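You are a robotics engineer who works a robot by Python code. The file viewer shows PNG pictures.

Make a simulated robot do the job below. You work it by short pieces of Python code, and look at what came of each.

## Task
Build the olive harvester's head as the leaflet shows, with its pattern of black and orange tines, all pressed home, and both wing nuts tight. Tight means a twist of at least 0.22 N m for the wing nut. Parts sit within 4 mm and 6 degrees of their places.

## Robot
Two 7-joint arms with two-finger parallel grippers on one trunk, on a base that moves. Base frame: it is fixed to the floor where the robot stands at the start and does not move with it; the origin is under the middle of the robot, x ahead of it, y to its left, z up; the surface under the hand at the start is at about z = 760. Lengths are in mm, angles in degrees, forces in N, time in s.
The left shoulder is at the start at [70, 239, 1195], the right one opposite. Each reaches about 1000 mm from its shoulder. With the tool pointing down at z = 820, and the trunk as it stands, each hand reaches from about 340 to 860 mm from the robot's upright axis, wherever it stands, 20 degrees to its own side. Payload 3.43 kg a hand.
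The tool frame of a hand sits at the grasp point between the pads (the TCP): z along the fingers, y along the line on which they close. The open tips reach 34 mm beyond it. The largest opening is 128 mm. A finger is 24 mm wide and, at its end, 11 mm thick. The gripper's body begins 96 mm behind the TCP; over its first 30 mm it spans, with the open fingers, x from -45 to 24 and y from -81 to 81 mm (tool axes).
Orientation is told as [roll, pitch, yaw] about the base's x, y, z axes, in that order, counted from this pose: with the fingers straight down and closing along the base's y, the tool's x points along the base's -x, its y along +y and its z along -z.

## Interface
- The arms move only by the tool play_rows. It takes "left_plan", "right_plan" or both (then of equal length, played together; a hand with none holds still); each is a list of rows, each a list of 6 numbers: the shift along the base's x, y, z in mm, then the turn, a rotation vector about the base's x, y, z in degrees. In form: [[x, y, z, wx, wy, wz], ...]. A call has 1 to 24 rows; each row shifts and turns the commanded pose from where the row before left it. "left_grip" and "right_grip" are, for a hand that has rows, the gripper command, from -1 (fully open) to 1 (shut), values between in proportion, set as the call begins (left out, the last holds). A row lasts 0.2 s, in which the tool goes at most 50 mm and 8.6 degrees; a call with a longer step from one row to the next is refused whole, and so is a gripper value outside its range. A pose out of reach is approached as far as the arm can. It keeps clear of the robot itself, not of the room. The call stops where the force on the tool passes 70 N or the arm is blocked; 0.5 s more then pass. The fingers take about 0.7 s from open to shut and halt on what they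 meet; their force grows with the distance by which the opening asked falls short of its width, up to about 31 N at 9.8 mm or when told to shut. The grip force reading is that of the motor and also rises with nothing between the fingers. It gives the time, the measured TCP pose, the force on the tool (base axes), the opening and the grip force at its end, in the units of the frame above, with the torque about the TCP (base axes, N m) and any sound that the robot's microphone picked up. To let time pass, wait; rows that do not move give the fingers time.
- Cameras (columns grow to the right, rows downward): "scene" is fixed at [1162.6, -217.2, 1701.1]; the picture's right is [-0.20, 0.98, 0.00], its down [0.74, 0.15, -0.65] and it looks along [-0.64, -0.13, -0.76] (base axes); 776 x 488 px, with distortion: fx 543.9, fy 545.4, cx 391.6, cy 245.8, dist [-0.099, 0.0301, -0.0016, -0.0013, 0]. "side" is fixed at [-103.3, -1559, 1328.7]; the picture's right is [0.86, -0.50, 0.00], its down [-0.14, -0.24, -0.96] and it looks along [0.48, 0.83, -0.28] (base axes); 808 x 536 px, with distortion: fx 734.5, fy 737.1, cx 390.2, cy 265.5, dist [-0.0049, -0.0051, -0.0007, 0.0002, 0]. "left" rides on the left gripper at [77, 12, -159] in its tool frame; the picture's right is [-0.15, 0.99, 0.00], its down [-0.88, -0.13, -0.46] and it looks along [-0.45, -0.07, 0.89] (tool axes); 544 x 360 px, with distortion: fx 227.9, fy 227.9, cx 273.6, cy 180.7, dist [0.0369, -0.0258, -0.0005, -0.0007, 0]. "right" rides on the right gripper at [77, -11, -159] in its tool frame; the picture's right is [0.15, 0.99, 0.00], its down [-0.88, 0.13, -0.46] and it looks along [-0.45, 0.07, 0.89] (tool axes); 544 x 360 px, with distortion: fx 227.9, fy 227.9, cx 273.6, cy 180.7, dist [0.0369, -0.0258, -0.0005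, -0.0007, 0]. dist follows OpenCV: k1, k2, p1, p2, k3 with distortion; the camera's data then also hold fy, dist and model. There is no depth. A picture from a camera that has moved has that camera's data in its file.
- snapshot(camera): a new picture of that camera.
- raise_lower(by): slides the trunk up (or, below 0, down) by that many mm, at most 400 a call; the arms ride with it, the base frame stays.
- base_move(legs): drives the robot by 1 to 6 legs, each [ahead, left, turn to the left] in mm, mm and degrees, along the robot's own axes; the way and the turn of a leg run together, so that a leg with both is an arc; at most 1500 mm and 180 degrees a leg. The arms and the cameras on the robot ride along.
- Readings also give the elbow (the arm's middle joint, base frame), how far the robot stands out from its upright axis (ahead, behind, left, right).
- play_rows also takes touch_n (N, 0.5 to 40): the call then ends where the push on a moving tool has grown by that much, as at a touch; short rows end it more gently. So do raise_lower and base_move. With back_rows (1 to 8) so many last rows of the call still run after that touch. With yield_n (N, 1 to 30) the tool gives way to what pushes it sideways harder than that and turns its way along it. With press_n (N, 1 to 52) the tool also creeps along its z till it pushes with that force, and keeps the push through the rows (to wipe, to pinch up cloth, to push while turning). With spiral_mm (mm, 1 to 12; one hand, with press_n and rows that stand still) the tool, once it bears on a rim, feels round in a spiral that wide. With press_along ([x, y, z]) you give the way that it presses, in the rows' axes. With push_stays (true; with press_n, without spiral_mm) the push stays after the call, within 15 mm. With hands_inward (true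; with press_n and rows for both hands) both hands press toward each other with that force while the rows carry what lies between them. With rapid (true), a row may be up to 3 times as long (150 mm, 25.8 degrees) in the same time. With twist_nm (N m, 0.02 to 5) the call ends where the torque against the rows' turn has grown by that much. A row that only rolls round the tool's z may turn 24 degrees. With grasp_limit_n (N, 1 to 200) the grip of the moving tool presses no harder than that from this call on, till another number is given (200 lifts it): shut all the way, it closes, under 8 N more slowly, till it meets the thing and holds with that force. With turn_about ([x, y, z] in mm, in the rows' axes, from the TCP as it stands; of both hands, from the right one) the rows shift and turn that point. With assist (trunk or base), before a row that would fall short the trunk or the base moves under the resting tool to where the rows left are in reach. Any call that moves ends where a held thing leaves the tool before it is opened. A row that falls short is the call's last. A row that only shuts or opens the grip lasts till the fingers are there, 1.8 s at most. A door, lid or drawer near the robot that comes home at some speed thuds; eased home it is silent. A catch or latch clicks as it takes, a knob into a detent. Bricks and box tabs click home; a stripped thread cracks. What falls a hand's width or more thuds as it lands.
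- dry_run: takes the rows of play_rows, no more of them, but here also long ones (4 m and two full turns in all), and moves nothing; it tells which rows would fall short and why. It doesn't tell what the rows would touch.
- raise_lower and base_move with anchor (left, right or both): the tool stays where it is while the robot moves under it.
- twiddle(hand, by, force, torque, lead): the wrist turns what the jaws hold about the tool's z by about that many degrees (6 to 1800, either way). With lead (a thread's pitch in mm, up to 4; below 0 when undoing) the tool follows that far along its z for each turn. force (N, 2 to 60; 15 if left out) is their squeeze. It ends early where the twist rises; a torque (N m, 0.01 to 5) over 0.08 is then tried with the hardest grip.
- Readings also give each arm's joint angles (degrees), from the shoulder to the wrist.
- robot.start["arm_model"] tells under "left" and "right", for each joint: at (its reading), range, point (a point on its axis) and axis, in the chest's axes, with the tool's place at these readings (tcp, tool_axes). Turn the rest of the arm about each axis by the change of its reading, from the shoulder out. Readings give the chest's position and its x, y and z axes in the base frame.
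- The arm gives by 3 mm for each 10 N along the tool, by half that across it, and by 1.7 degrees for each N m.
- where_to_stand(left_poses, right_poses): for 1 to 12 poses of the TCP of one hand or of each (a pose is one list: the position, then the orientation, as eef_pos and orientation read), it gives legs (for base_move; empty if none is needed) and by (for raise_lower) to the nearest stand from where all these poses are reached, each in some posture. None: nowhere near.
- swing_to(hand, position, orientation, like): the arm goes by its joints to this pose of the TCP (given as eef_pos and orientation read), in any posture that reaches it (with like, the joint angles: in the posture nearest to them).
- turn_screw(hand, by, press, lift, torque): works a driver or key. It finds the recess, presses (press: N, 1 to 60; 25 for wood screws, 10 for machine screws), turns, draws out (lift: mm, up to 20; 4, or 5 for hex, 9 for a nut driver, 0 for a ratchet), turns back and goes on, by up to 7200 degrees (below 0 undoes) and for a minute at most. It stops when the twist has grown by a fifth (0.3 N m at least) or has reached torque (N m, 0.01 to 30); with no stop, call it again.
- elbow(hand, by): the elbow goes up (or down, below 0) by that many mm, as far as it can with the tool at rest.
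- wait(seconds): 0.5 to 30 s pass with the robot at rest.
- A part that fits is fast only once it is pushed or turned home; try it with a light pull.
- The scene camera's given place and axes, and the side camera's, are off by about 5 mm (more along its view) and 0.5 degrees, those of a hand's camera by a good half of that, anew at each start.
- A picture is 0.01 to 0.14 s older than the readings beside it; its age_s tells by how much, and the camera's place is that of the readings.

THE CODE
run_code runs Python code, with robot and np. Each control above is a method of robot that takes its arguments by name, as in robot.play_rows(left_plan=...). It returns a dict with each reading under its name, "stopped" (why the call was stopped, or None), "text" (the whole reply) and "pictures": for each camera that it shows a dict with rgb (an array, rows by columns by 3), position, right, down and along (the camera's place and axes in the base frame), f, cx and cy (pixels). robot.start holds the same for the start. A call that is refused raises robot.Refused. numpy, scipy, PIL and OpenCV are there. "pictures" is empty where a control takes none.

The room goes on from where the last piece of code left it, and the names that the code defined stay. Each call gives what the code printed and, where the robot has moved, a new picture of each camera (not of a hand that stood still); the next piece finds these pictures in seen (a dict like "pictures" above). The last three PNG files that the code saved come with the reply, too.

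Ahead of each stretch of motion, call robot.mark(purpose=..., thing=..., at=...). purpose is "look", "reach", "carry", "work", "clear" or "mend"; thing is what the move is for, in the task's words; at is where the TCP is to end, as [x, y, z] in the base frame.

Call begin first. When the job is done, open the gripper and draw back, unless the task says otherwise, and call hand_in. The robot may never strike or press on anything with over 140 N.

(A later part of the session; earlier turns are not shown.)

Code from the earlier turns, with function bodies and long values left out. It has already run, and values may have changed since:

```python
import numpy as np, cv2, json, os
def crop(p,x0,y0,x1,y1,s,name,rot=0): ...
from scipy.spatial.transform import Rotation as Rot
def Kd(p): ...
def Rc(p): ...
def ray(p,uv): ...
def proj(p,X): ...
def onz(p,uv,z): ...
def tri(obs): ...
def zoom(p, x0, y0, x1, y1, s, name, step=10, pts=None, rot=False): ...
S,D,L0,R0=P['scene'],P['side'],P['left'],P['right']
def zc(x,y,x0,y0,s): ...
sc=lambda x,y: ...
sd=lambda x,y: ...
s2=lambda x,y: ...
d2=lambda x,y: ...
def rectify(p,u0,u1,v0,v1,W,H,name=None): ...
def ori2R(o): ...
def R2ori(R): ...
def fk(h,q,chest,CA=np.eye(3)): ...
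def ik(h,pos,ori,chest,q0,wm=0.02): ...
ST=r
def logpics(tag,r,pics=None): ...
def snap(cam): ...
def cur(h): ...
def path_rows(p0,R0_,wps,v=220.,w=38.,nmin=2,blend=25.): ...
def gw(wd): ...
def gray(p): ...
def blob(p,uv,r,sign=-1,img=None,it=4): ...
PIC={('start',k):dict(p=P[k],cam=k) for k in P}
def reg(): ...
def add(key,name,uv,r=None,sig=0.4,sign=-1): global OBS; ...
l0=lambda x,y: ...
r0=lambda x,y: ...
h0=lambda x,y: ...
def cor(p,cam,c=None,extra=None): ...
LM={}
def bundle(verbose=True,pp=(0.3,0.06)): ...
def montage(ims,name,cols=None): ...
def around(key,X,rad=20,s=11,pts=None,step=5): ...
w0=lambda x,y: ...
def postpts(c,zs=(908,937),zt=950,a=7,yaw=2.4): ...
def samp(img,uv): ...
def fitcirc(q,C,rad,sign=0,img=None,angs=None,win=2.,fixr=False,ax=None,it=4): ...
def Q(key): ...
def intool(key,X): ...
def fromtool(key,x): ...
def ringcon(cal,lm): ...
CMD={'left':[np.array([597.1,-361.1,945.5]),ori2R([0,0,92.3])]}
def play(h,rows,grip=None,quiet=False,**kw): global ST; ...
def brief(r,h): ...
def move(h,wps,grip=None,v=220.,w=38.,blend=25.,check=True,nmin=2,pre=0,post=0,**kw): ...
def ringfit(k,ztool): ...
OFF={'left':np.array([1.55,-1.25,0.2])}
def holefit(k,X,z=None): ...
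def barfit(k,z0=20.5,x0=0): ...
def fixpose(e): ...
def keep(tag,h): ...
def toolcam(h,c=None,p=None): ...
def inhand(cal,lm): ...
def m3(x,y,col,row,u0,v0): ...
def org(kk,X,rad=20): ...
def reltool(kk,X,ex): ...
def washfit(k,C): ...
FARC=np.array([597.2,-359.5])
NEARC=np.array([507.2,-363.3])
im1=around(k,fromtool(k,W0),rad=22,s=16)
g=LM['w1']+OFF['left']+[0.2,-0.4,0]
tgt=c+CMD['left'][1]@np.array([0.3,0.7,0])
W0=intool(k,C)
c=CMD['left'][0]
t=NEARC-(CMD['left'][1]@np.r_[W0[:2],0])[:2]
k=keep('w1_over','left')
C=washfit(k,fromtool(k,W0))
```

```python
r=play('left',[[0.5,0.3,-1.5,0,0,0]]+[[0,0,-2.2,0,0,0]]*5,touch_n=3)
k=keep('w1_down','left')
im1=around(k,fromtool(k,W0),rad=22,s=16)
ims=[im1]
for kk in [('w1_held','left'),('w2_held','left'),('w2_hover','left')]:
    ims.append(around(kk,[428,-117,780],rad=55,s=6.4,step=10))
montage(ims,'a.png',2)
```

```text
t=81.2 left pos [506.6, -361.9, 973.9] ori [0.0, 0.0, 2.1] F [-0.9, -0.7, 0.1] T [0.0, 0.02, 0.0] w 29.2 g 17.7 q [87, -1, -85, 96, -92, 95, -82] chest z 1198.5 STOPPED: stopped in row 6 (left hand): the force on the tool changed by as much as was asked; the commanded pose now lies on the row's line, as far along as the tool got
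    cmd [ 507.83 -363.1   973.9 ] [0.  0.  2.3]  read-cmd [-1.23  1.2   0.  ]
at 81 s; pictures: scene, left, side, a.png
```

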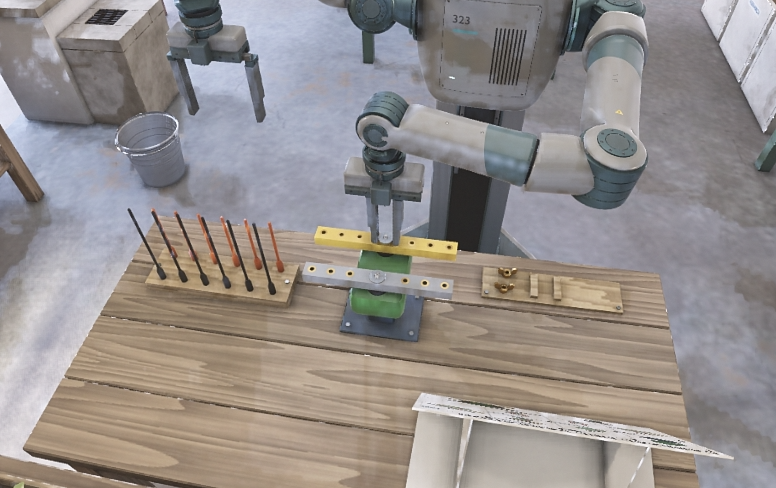

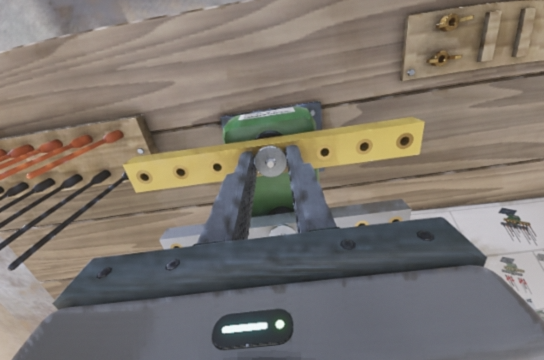

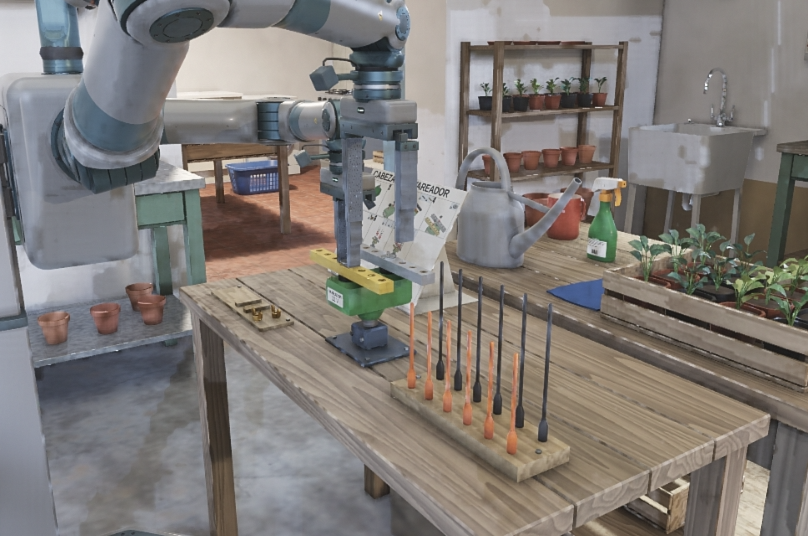

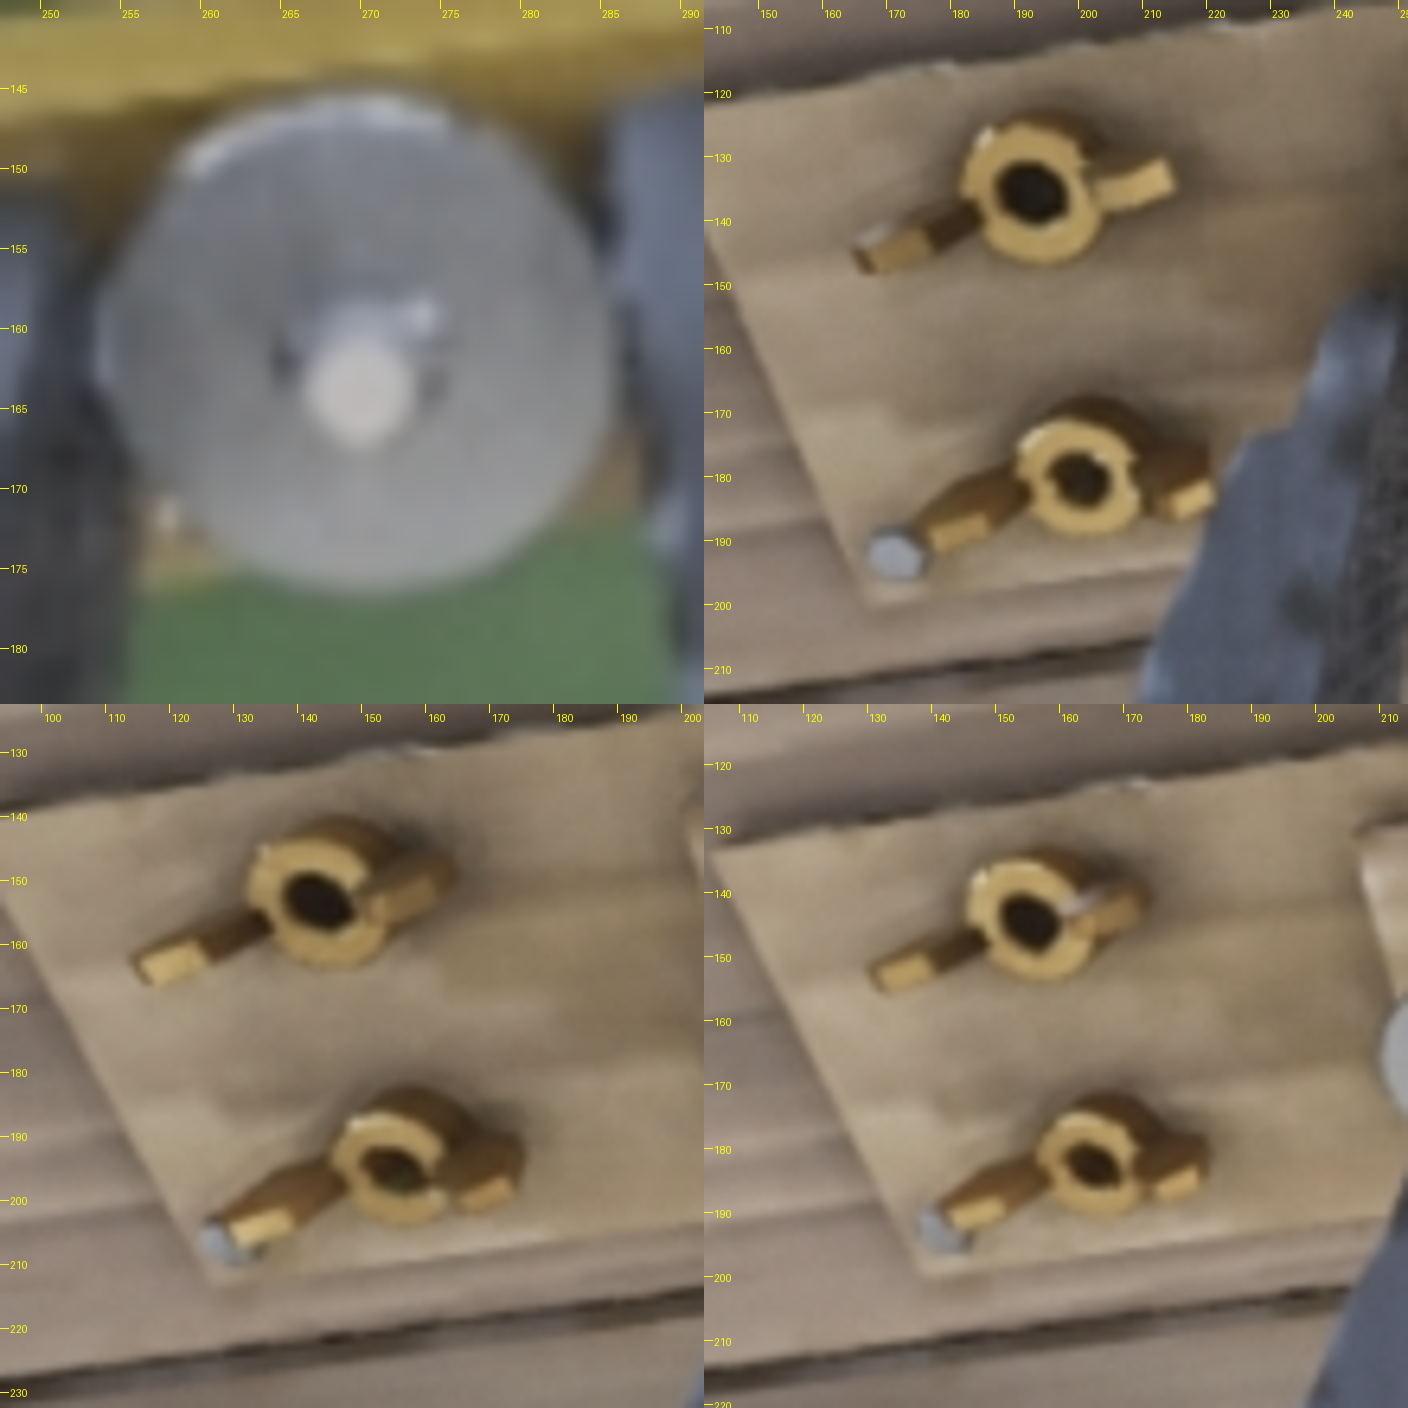

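```python
k1,k2,k3,k4,k5=[(t,'left') for t in('w1_held','w2_held','w2_hover','w1_hover','yel_hover')]
def mm(kk,x,y,col,row): o=org(kk,[428,-117,780],55); return (o[0]+(x-704*col)/6.4-.5,o[1]+(y-704*row)/6.4-.5)
z5=lambda x,y: zc(x,y,310,0,7); z4=lambda x,y: zc(x-840,y,160,105,6)
N={}
N['n1']=[(k1,mm(k1,1032,193,1,0)),(k2,mm(k2,318,901,0,1)),(k3,mm(k3,1030,921,1,1)),(k4,z4(1094,140))]
N['n2']=[(k1,mm(k1,1079,478,1,0)),(k2,mm(k2,390,1169,0,1)),(k3,mm(k3,1093,1165,1,1)),(k4,z4(1130,388)),(k5,z5(204,101))]
N['n1a']=[(k1,mm(k1,900,249,1,0)),(k2,mm(k2,172,964,0,1)),(k3,mm(k3,905,971,1,1)),(k4,z4(982,188))]
N['n1b']=[(k1,mm(k1,1147,182,1,0)),(k4,z4(1192,129)),(k5,z5(692,116))]
N['n2a']=[(k1,mm(k1,958,531,1,0)),(k2,mm(k2,261,1226,0,1)),(k3,mm(k3,976,1213,1,1)),(k4,z4(1030,432))]
N['n2b']=[(k1,mm(k1,1190,500,1,0)),(k2,mm(k2,486,1194,0,1)),(k3,mm(k3,1175,1184,1,1)),(k4,z4(1229,403)),(k5,z5(263,232))]
for n,o in N.items():
    X,e=tri([(Q(kk),uv) for kk,uv in o]); LM[n]=X; print(n,X,e)
for n in('n1','n2'):
    d=LM[n+'b']-LM[n+'a']; print(n,'wing yaw',np.degrees(np.arctan2(d[1],d[0])),np.linalg.norm(d))
    for kk in(k1,k4): print(fitcirc(Q(kk),LM[n],9,-1,angs=list(range(-55,56,5))+list(range(125,236,5))),fitcirc(Q(kk),LM[n],4.2,1))
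X,e=tri([(Q(k1),mm(k1,853,252,1,0)),(Q(k2),mm(k2,131,962,0,1)),(Q(k3),mm(k3,869,969,1,1))]);print('wing tip',X,e)
montage([zoom(D,245,295,290,328,18,None,5),zoom(S,488,260,525,298,15,None,5)],'a.png')
```

```text
n1 [ 405.45 -114.77  778.01] [0.52, 0.33, 0.46, 0.45]
n2 [ 447.9  -119.71  777.24] [0.53, 0.7, 0.42, 0.28, 0.72]
n1a [ 408.03 -129.    789.61] [0.14, 0.29, 0.41, 0.21]
n1b [403.14 -98.57 785.75] [1.75, 1.83, 4.88]
n2a [ 448.74 -133.69  789.07] [0.44, 0.27, 0.25, 0.3]
n2b [ 448.2  -102.47  786.48] [0.99, 0.41, 0.44, 1.78, 5.07]
n1 wing yaw 99.12434040037573 31.063756163820177
(array([ 405.9 , -115.19,  778.01]), np.float64(9.116768835175538), 0.17302005286343933) (array([ 405.77, -115.17,  778.01]), np.float64(4.479693895377099), 0.16862421349076928)
(array([ 405.26, -114.66,  778.01]), np.float64(9.272486677285857), 0.12490550725030214) (array([ 405.39, -114.6 ,  778.01]), np.float64(4.460424693793276), 0.14823430562185763)
n2 wing yaw 90.98309580542548 31.332890101215444
(array([ 448.2 , -120.32,  777.24]), np.float64(9.325053464610521), 0.13331170431885941) (array([ 448.55, -120.23,  777.24]), np.float64(4.579699015395), 0.16140887451723576)
(array([ 447.87, -119.01,  777.24]), np.float64(8.891794256057162), 0.17560702578840443) (array([ 447.7 , -119.16,  777.24]), np.float64(4.317302021100516), 0.1677437767784931)
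wing tip [ 408.59 -136.83  785.86] [0.41, 0.56, 0.56]
at 81 s; pictures: a.png
```

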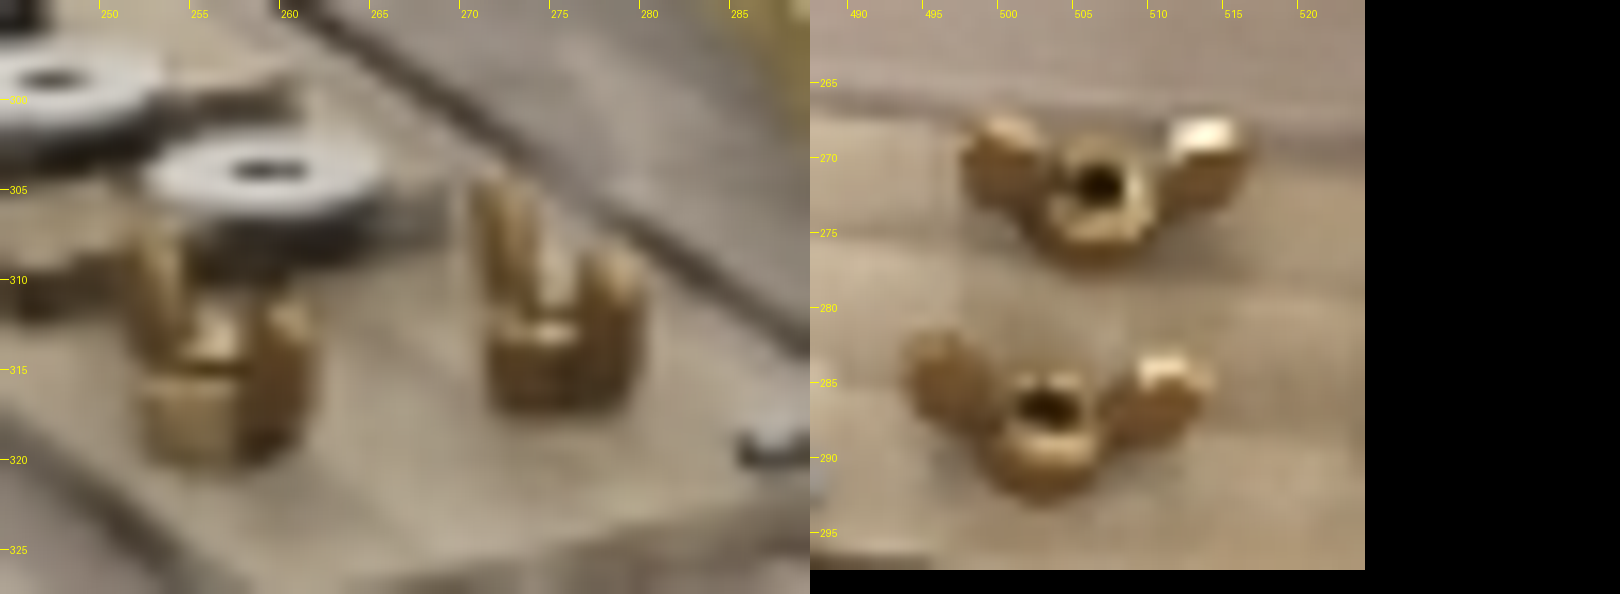

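```python
robot.mark(purpose='clear',thing='second washer',at=[508,-363,1000])
play('left',[[0,0,0.6,0,0,0],[0]*6],grip=gw(36))
k=keep('w1_rel','left'); im1=around(k,fromtool(k,W0),rad=22,s=16)
robot.mark(purpose='reach',thing='first wing nut',at=[448,-120,803])
g=np.array([447.9,-119.7,0])+OFF['left']
r=move('left',[([507.8,-363.1,1005],[0,0,2.3]),([455,-200,1000],None),([g[0],g[1],930],None),([g[0],g[1],833],[0,0,91])],grip=gw(30),w=42)
k=keep('n2_hover','left')
def nutfit(k,C):
    q=Q(k); yaw=PIC[k]['ori'][2]
    C=onz(q,blob(q,proj(q,C),7),C[2])
    i=fitcirc(q,C,4.4,1,win=1.5); R_=ori2R(PIC[k]['ori']); ax=(np.r_[R_[:2,0],0],np.r_[R_[:2,1],0])
    o=fitcirc(q,i[0],9.2,-1,ax=ax,angs=list(range(35,146,5))+list(range(215,326,5)),win=1.6)
    print('nut: hole',intool(k,i[0]),round(i[1],2),round(i[2],2),'hub',intool(k,o[0]),round(o[1],2),round(o[2],2)); return i[0],o[0]
Ci,Co=nutfit(k,[447.9,-119.7,777.5])
montage([im1,around(k,Ci,rad=35,s=10,pts=[Ci])],'a.png')
```

```text
t=81.8 left pos [506.5, -362.2, 973.9] ori [0.1, 0.0, 2.1] F [1.1, 0.4, -0.2] T [-0.03, -0.02, 0.0] w 35.7 g 0.1 q [87, -1, -85, 96, -92, 95, -82] chest z 1198.6
    cmd [ 507.83 -363.1   974.5 ] [0.  0.  2.3]  read-cmd [-1.33  0.9  -0.6 ]
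t=84.9 left pos [446.6, -120.4, 832.6] ori [-0.1, -0.2, 90.7] F [0.3, -0.3, 0.1] T [-0.02, -0.01, 0.01] w 30.1 g 0.1 q [71, 32, -91, 127, -110, 91, 5] chest z 1198.4
    cmd [ 449.6 -121.2  833. ] [ 0.  0. 91.]  read-cmd [-3.   0.8 -0.4]
nut: hole [-0.79 -0.02 55.58] 4.35 0.11 hub [-0.56  0.03 55.57] 8.89 0.26
at 85 s; pictures: scene, left, side, a.png
```

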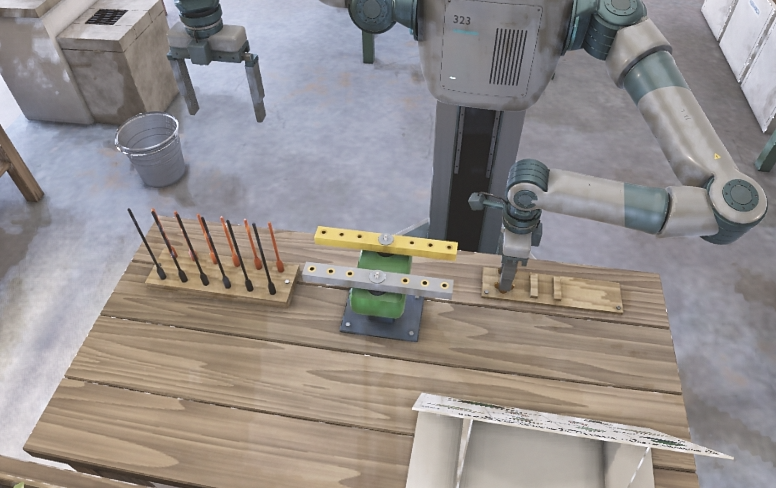

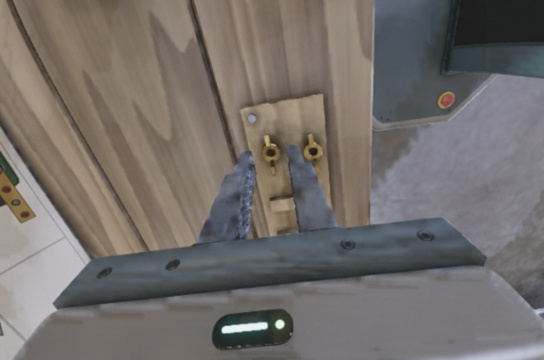

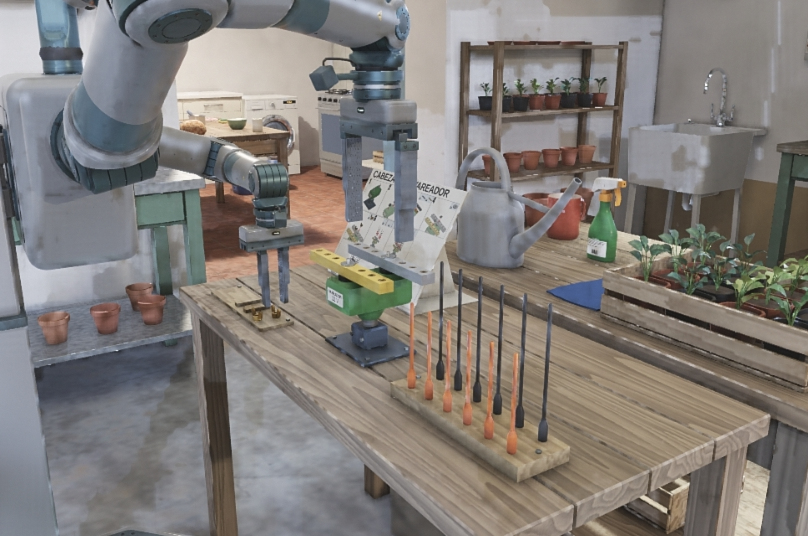

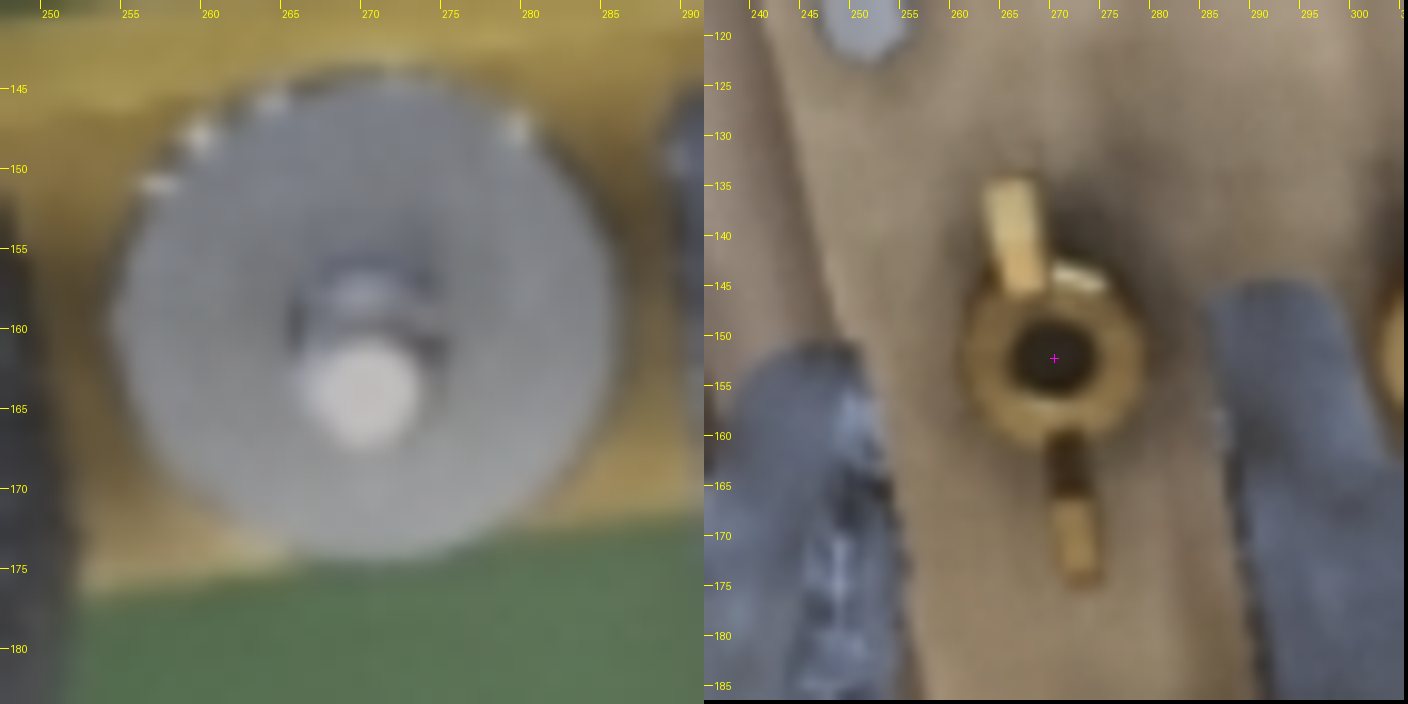

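```python
c=CMD['left'][0]; tgt=c+CMD['left'][1]@np.array([-0.7,0,0]); tgt[2]=803.2
move('left',[(tgt,None)],v=70)
play('left',[[0]*6],grip=1,grasp_limit_n=200)
k=keep('n2_held','left'); Ci,Co=nutfit(k,[*PIC[k]['pos'][:2],777.5]); N0=intool(k,(Ci+Co)/2)
montage([around(k,Ci,rad=30,s=12,pts=[Ci]),zoom(snap('side'),255,285,300,330,16,None,5)],'a.png')
```

```text
t=86.2 left pos [447.6, -118.7, 804.7] ori [-0.2, -0.2, 90.7] F [-1.3, 0.3, 0.0] T [-0.01, 0.01, 0.04] w 30.1 g 0.0 q [68, 32, -92, 125, -113, 90, 4] chest z 1198.3
    cmd [ 449.59 -120.5   803.2 ] [ 0.  0. 91.]  read-cmd [-1.99  1.8   1.5 ]
t=86.8 left pos [446.7, -119.3, 803.4] ori [-0.1, -0.4, 90.7] F [-0.5, -0.2, 0.1] T [0.03, 0.03, -0.01] w 17.8 g 31.3 q [68, 32, -92, 125, -113, 90, 4] chest z 1198.3 {'left_mean force': [-0.04, 0.08, -0.07]}
    cmd [ 449.59 -120.5   803.2 ] [ 0.  0. 91.]  read-cmd [-2.89  1.2   0.2 ]
nut: hole [ 2.35  3.04 25.88] 5.65 0.26 hub [ 2.2   2.38 25.88] 8.69 0.26
at 87 s; pictures: scene, left, side, a.png
```

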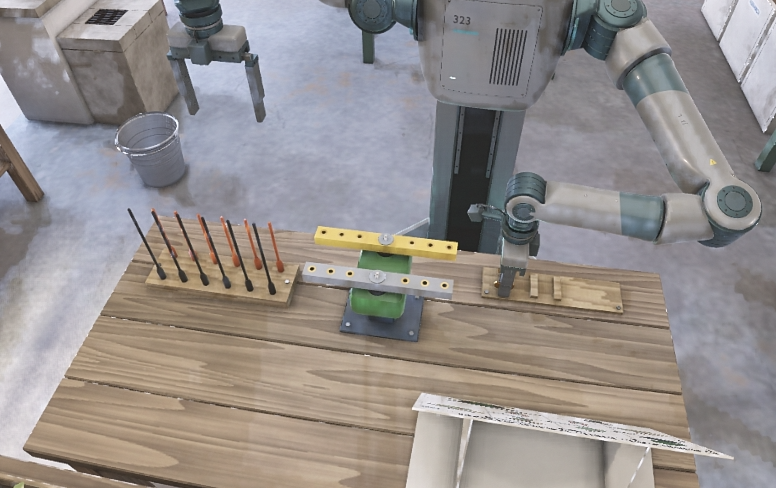

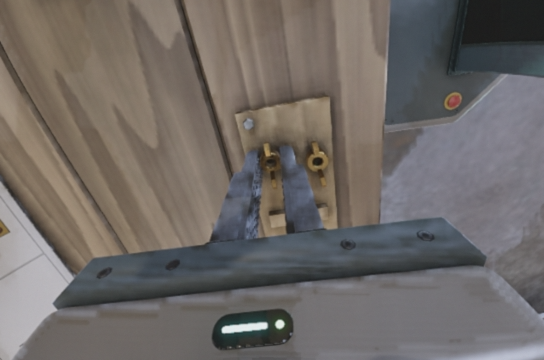

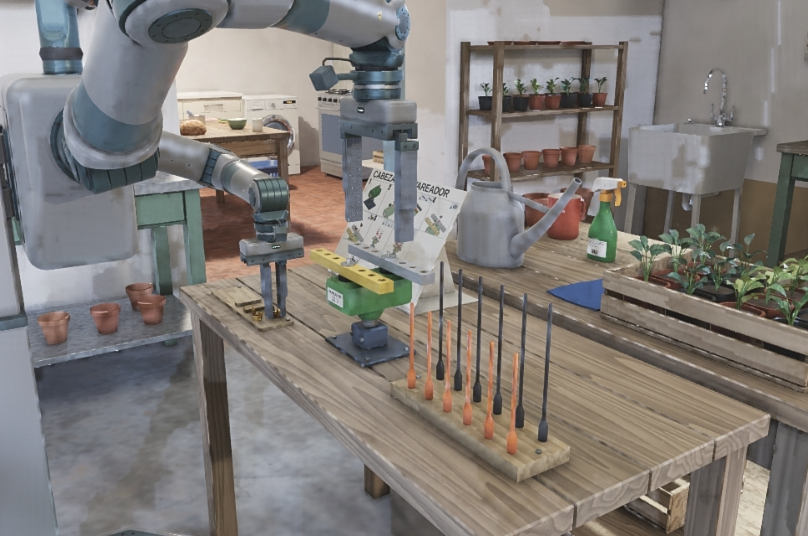

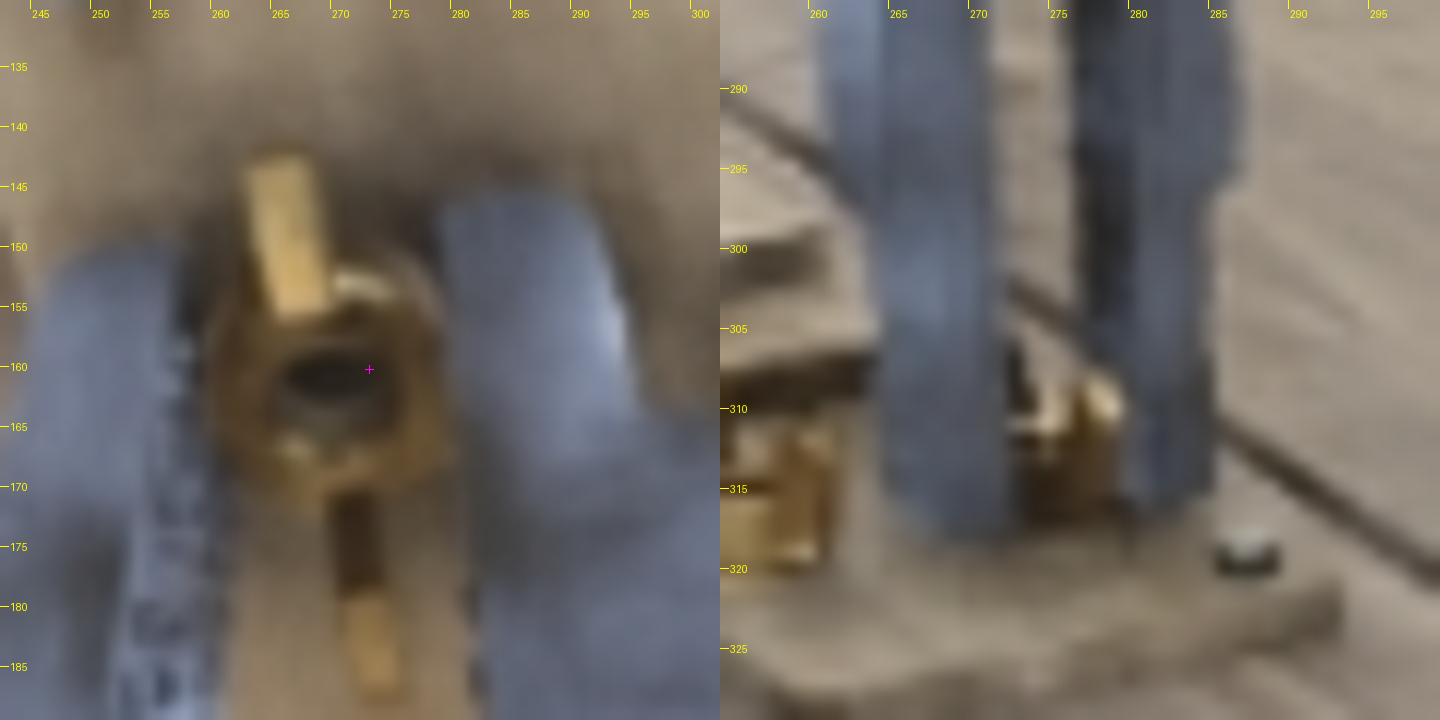

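```python
tcL=toolcam('left'); N0=onz(tcL,(270.2,162.5),26.3); print(N0)
robot.mark(purpose='carry',thing='first wing nut',at=[595.4,-358,986])
c=CMD['left'][0]; t=FARC-(ori2R([0,0,255])@np.r_[N0[0],0,0])[:2]
rows=path_rows(c,CMD['left'][1],[(c+[0,0,40],[0,0,100]),([465,-170,1003],[0,0,175]),([t[0],t[1],1005],[0,0,250]),([t[0],t[1],990],[0,0,255])],w=42,blend=15)
print(len(rows),robot.dry_run(left_plan=rows)['text'])
r=play('left',rows)
k=keep('n2_over','left')
montage([around(k,fromtool(k,N0),rad=30,s=12,pts=[fromtool(k,N0),LM['tf']]),zoom(snap('side'),365,232,415,282,14.4,None,5)],'a.png')
```

```text
[ 0.48  0.02 26.3 ]
21 every row is in reach
t=91.7 left pos [595.8, -357.6, 989.9] ori [-0.2, -0.2, -105.2] F [0.8, -0.2, -0.3] T [-0.05, 0.0, 0.01] w 17.8 g 31.3 q [89, -2, -84, 79, -92, 96, 156] chest z 1198.9
    cmd [ 597.08 -359.96  990.  ] [   0.    0. -105.]  read-cmd [-1.28  2.36 -0.1 ]
at 92 s; pictures: scene, left, side, a.png
```

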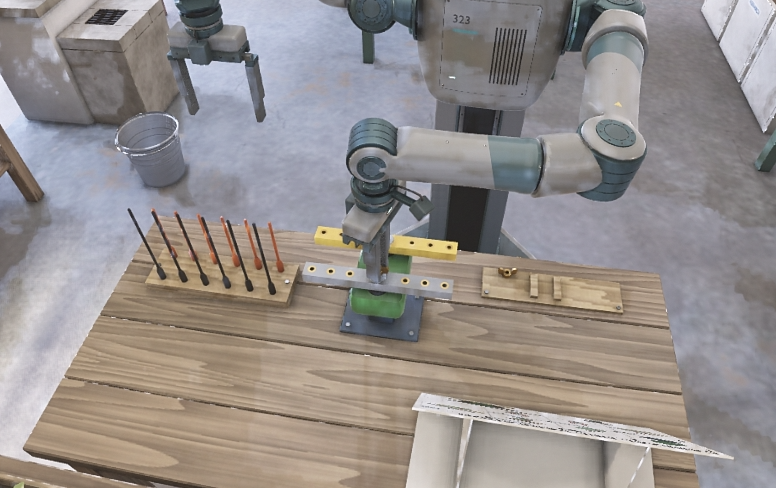

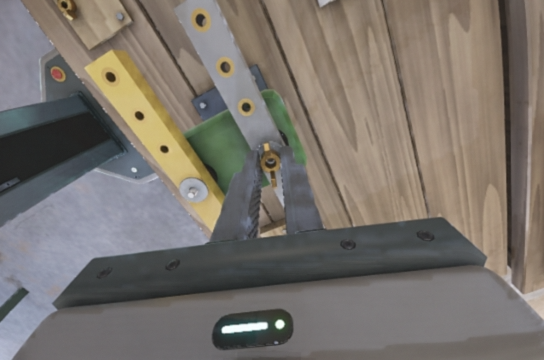

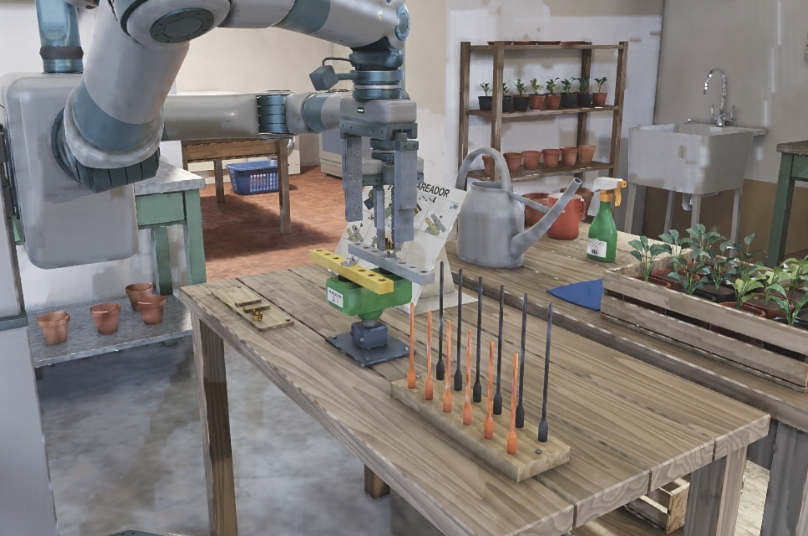

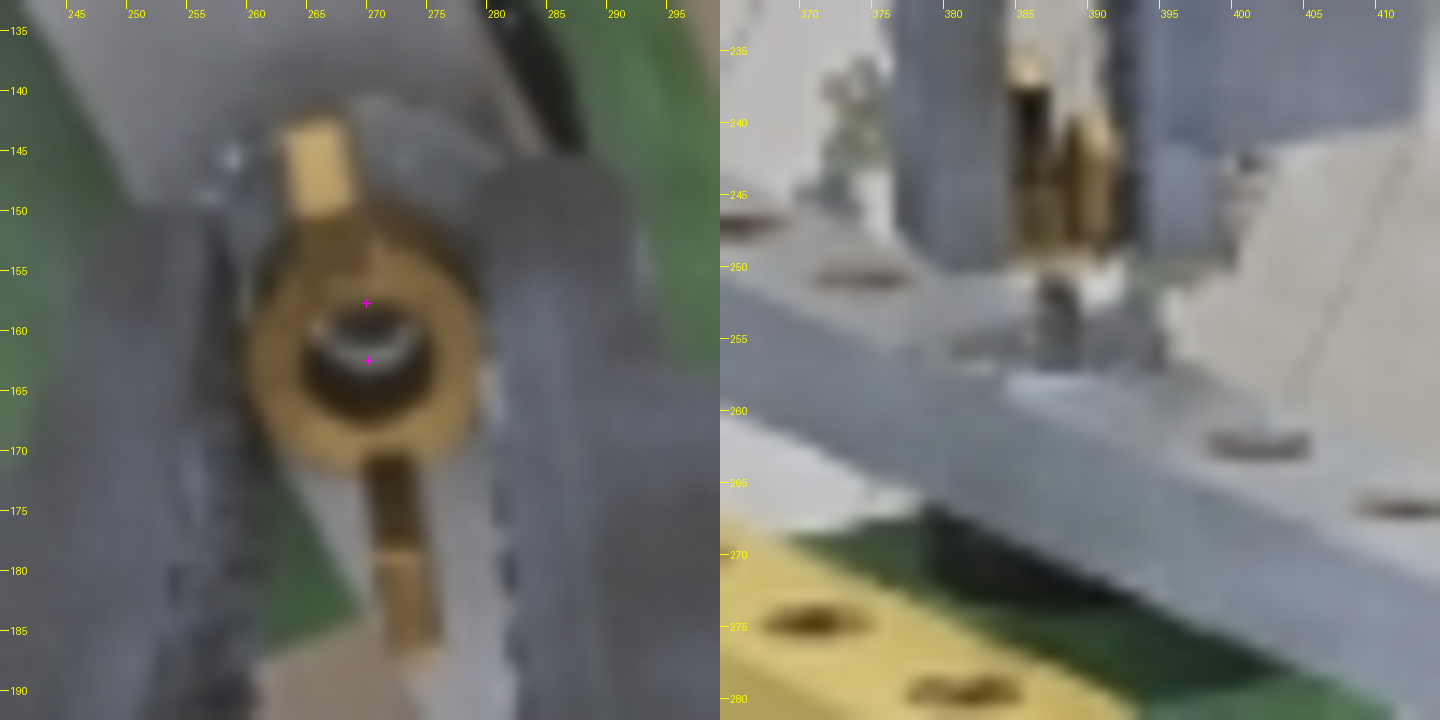

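```python
print(intool(k,LM['tf']), onz(tcL,(270.0,157.9),PIC[k]['pos'][2]-950), onz(tcL,(270.2,162.9),26.3))
r=play('left',[[0,0.2,-1.5,0,0,0]]+[[0,0,-1.5,0,0,0]]*6,touch_n=3)
k=keep('n2_touch','left')
montage([around(k,fromtool(k,N0),rad=30,s=12,pts=[LM['tf']]),zoom(snap('side'),365,232,415,282,14.4,None,5)],'a.png')
```

```text
[-0.36 -0.33 39.86] [-0.42 -0.39 39.78] [ 0.1  -0.04 26.3 ]
t=93.5 left pos [595.6, -359.4, 981.7] ori [-0.2, -0.1, -105.3] F [-1.1, 0.1, 0.8] T [-0.01, -0.02, -0.03] w 17.7 g 30.8 q [88, -2, -85, 79, -92, 95, 156] chest z 1198.8 STOPPED: stopped in row 7 (left hand): the force on the tool changed by as much as was asked; the commanded pose now lies on the row's line, as far along as the tool got
    cmd [ 597.08 -359.76  981.7 ] [   0.    0. -105.]  read-cmd [-1.48  0.36  0.  ]
at 94 s; pictures: scene, left, side, a.png
```

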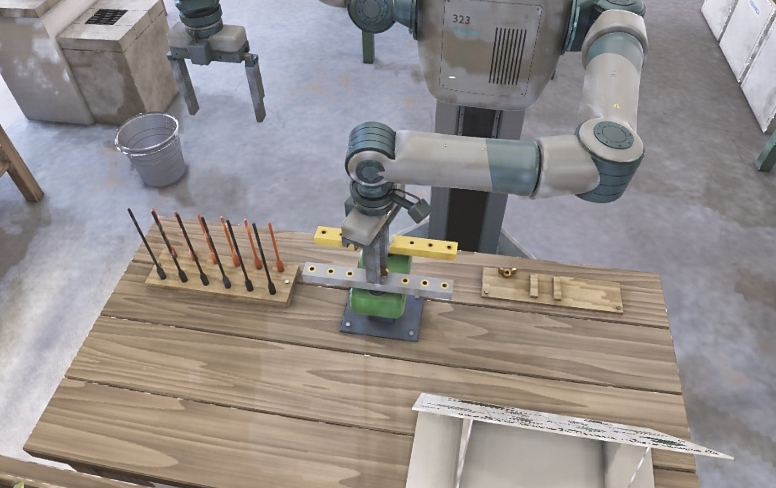

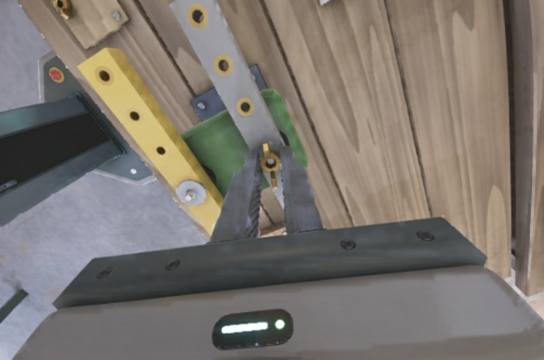

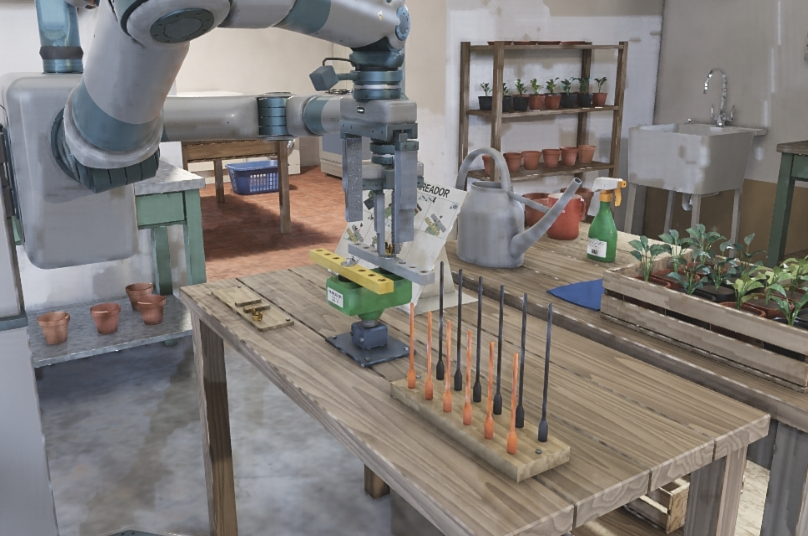

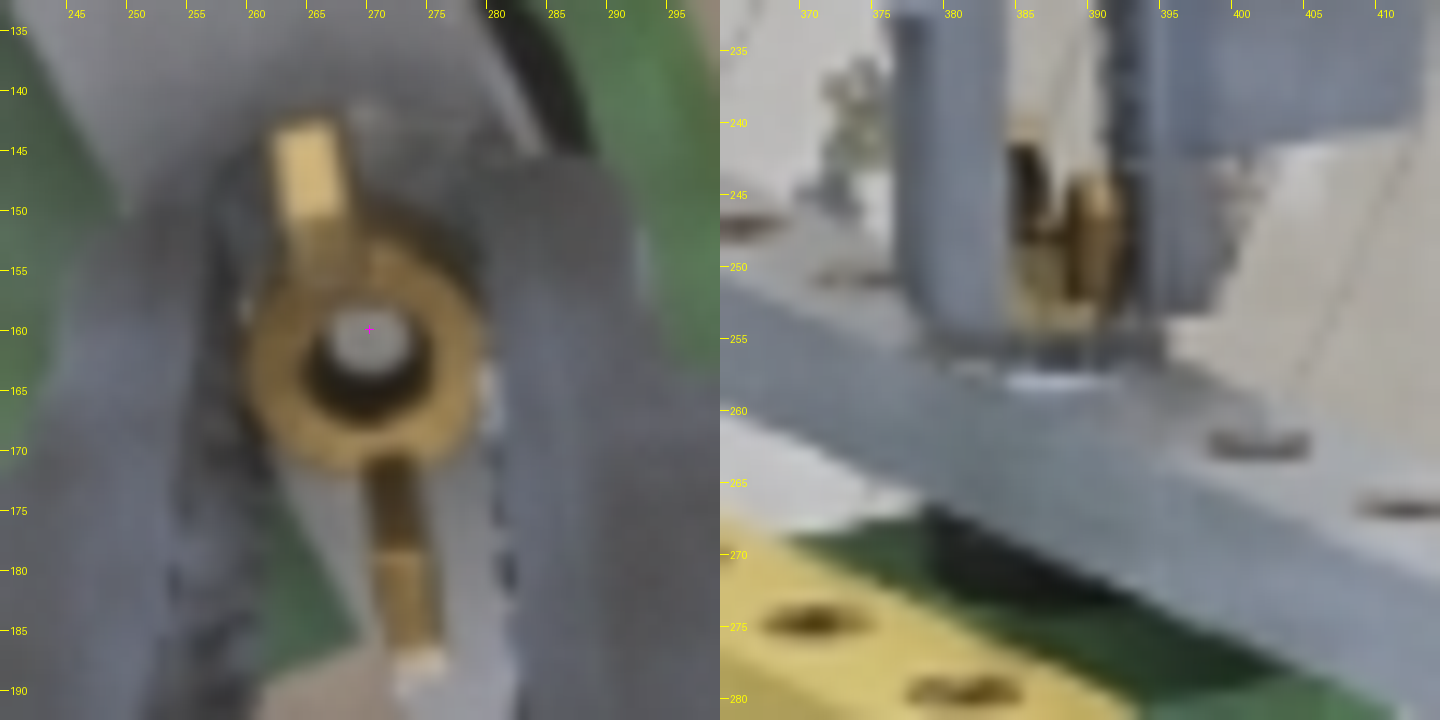

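```python
def turn(deg,step=20.,grip=None,pre=0,post=0,**kw):
    n=int(np.ceil(abs(deg)/step)); rows=[[0.]*6]*pre+[[0,0,0,0,0,deg/n]]*n+[[0.]*6]*post
    c0=CMD['left'][0].copy(); R0c=CMD['left'][1].copy()
    r=play('left',rows,grip=grip,quiet=True,**kw)
    c=c0.copy()
    if 'press_n' in kw: c[2]=r['left_eef_pos'][2]
    R_=ori2R([0,0,r['left_orientation'][2]]) if r['stopped'] else Rot.from_euler('z',deg,degrees=True).as_matrix()@R0c
    CMD['left']=[c,R_]; brief(r,'left'); return r
robot.mark(purpose='work',thing='first wing nut',at=[595.4,-358,978])
r=turn(-300,20,press_n=4,twist_nm=0.15)
k=keep('n2_t1','left')
montage([around(k,fromtool(k,N0),rad=30,s=12,pts=[LM['tf']]),zoom(snap('side'),365,232,415,282,14.4,None,5)],'a.png')
```

```text
t=97.8 left pos [597.1, -358.8, 981.9] ori [-0.1, -0.2, -45.3] F [-0.5, -0.2, 3.1] T [-0.04, 0.0, 0.05] w 17.7 g 31.2 q [90, -2, -87, 79, -90, 92, -144] chest z 1198.9
at 98 s; pictures: scene, left, side, a.png
```

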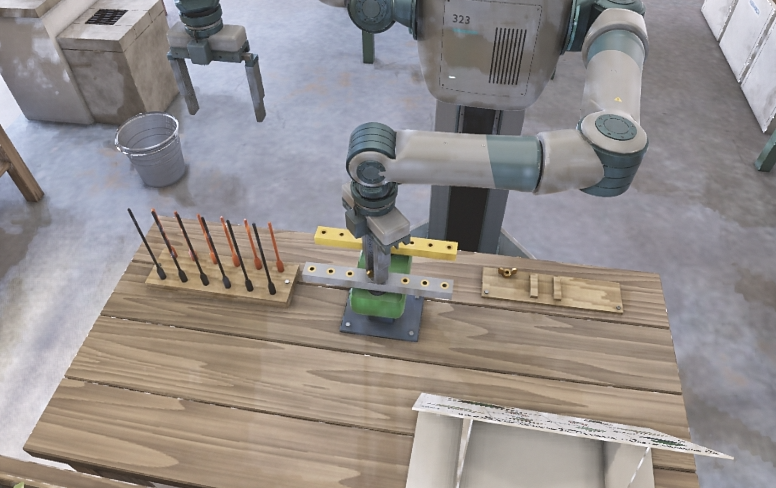

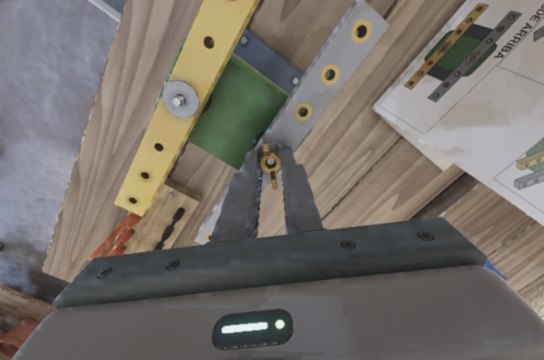

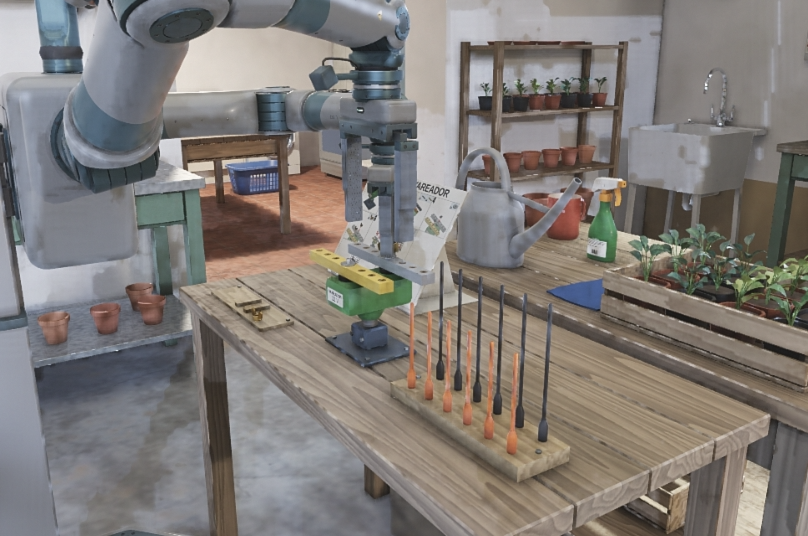

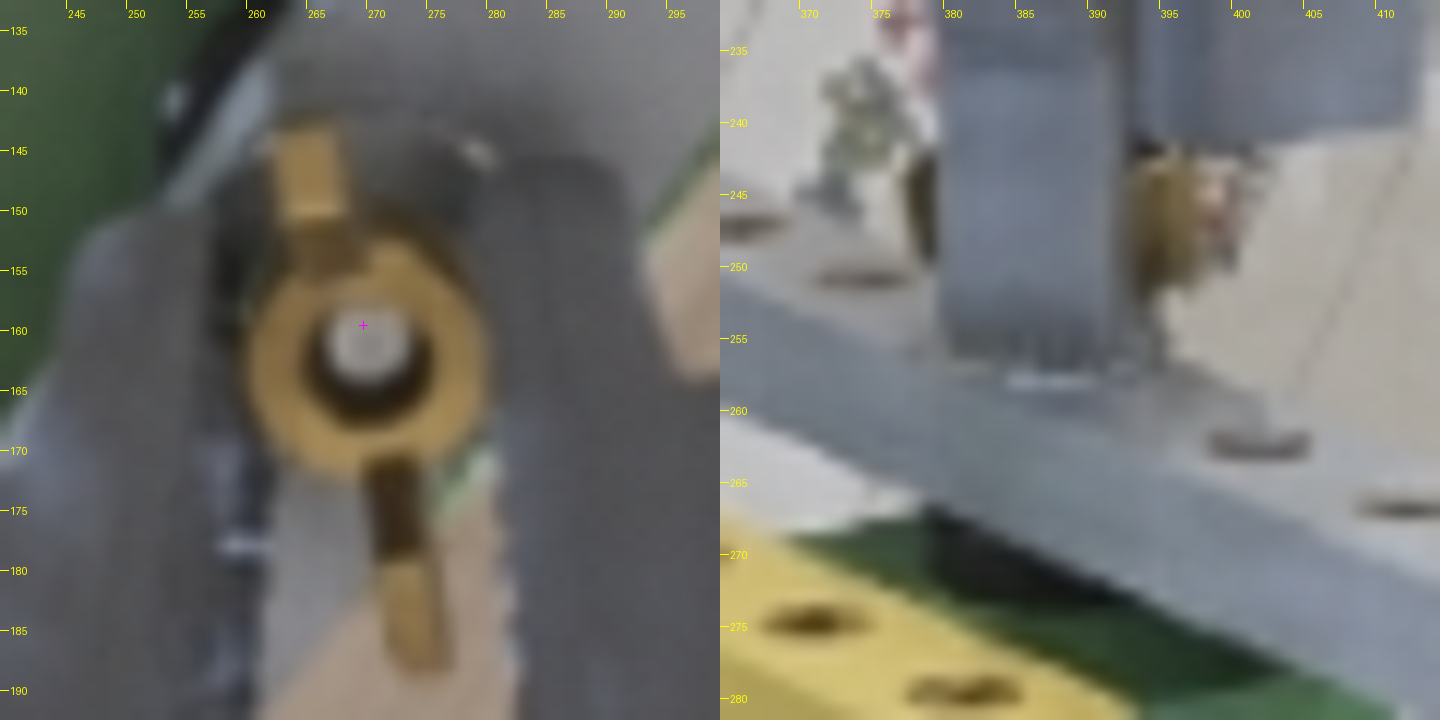

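```python
def stroke(tag):
    turn(180,22.5,grip=gw(54),pre=1)
    r=turn(-180,22.5,grip=1,pre=1,grasp_limit_n=16,twist_nm=0.11)
    return r,keep(tag,'left')
r,k=stroke('n2_t2')
montage([around(k,fromtool(k,N0),rad=30,s=12,pts=[LM['tf']]),zoom(snap('side'),365,232,415,282,14.4,None,5)],'a.png')
```

```text
t=100.5 left pos [596.8, -358.4, 979.8] ori [-0.1, -0.3, 134.6] F [0.3, 0.9, -1.0] T [-0.01, -0.02, 0.01] w 53.9 g 0.0 q [90, -2, -88, 79, -90, 92, 36] chest z 1198.9
t=104.5 left pos [596.9, -360.1, 979.7] ori [-0.2, -0.2, -45.2] F [2.6, -2.2, -0.2] T [0.05, -0.01, 0.07] w 17.1 g 14.3 q [91, -2, -88, 79, -90, 92, -144] chest z 1198.9
at 104 s; pictures: scene, side, a.png
```

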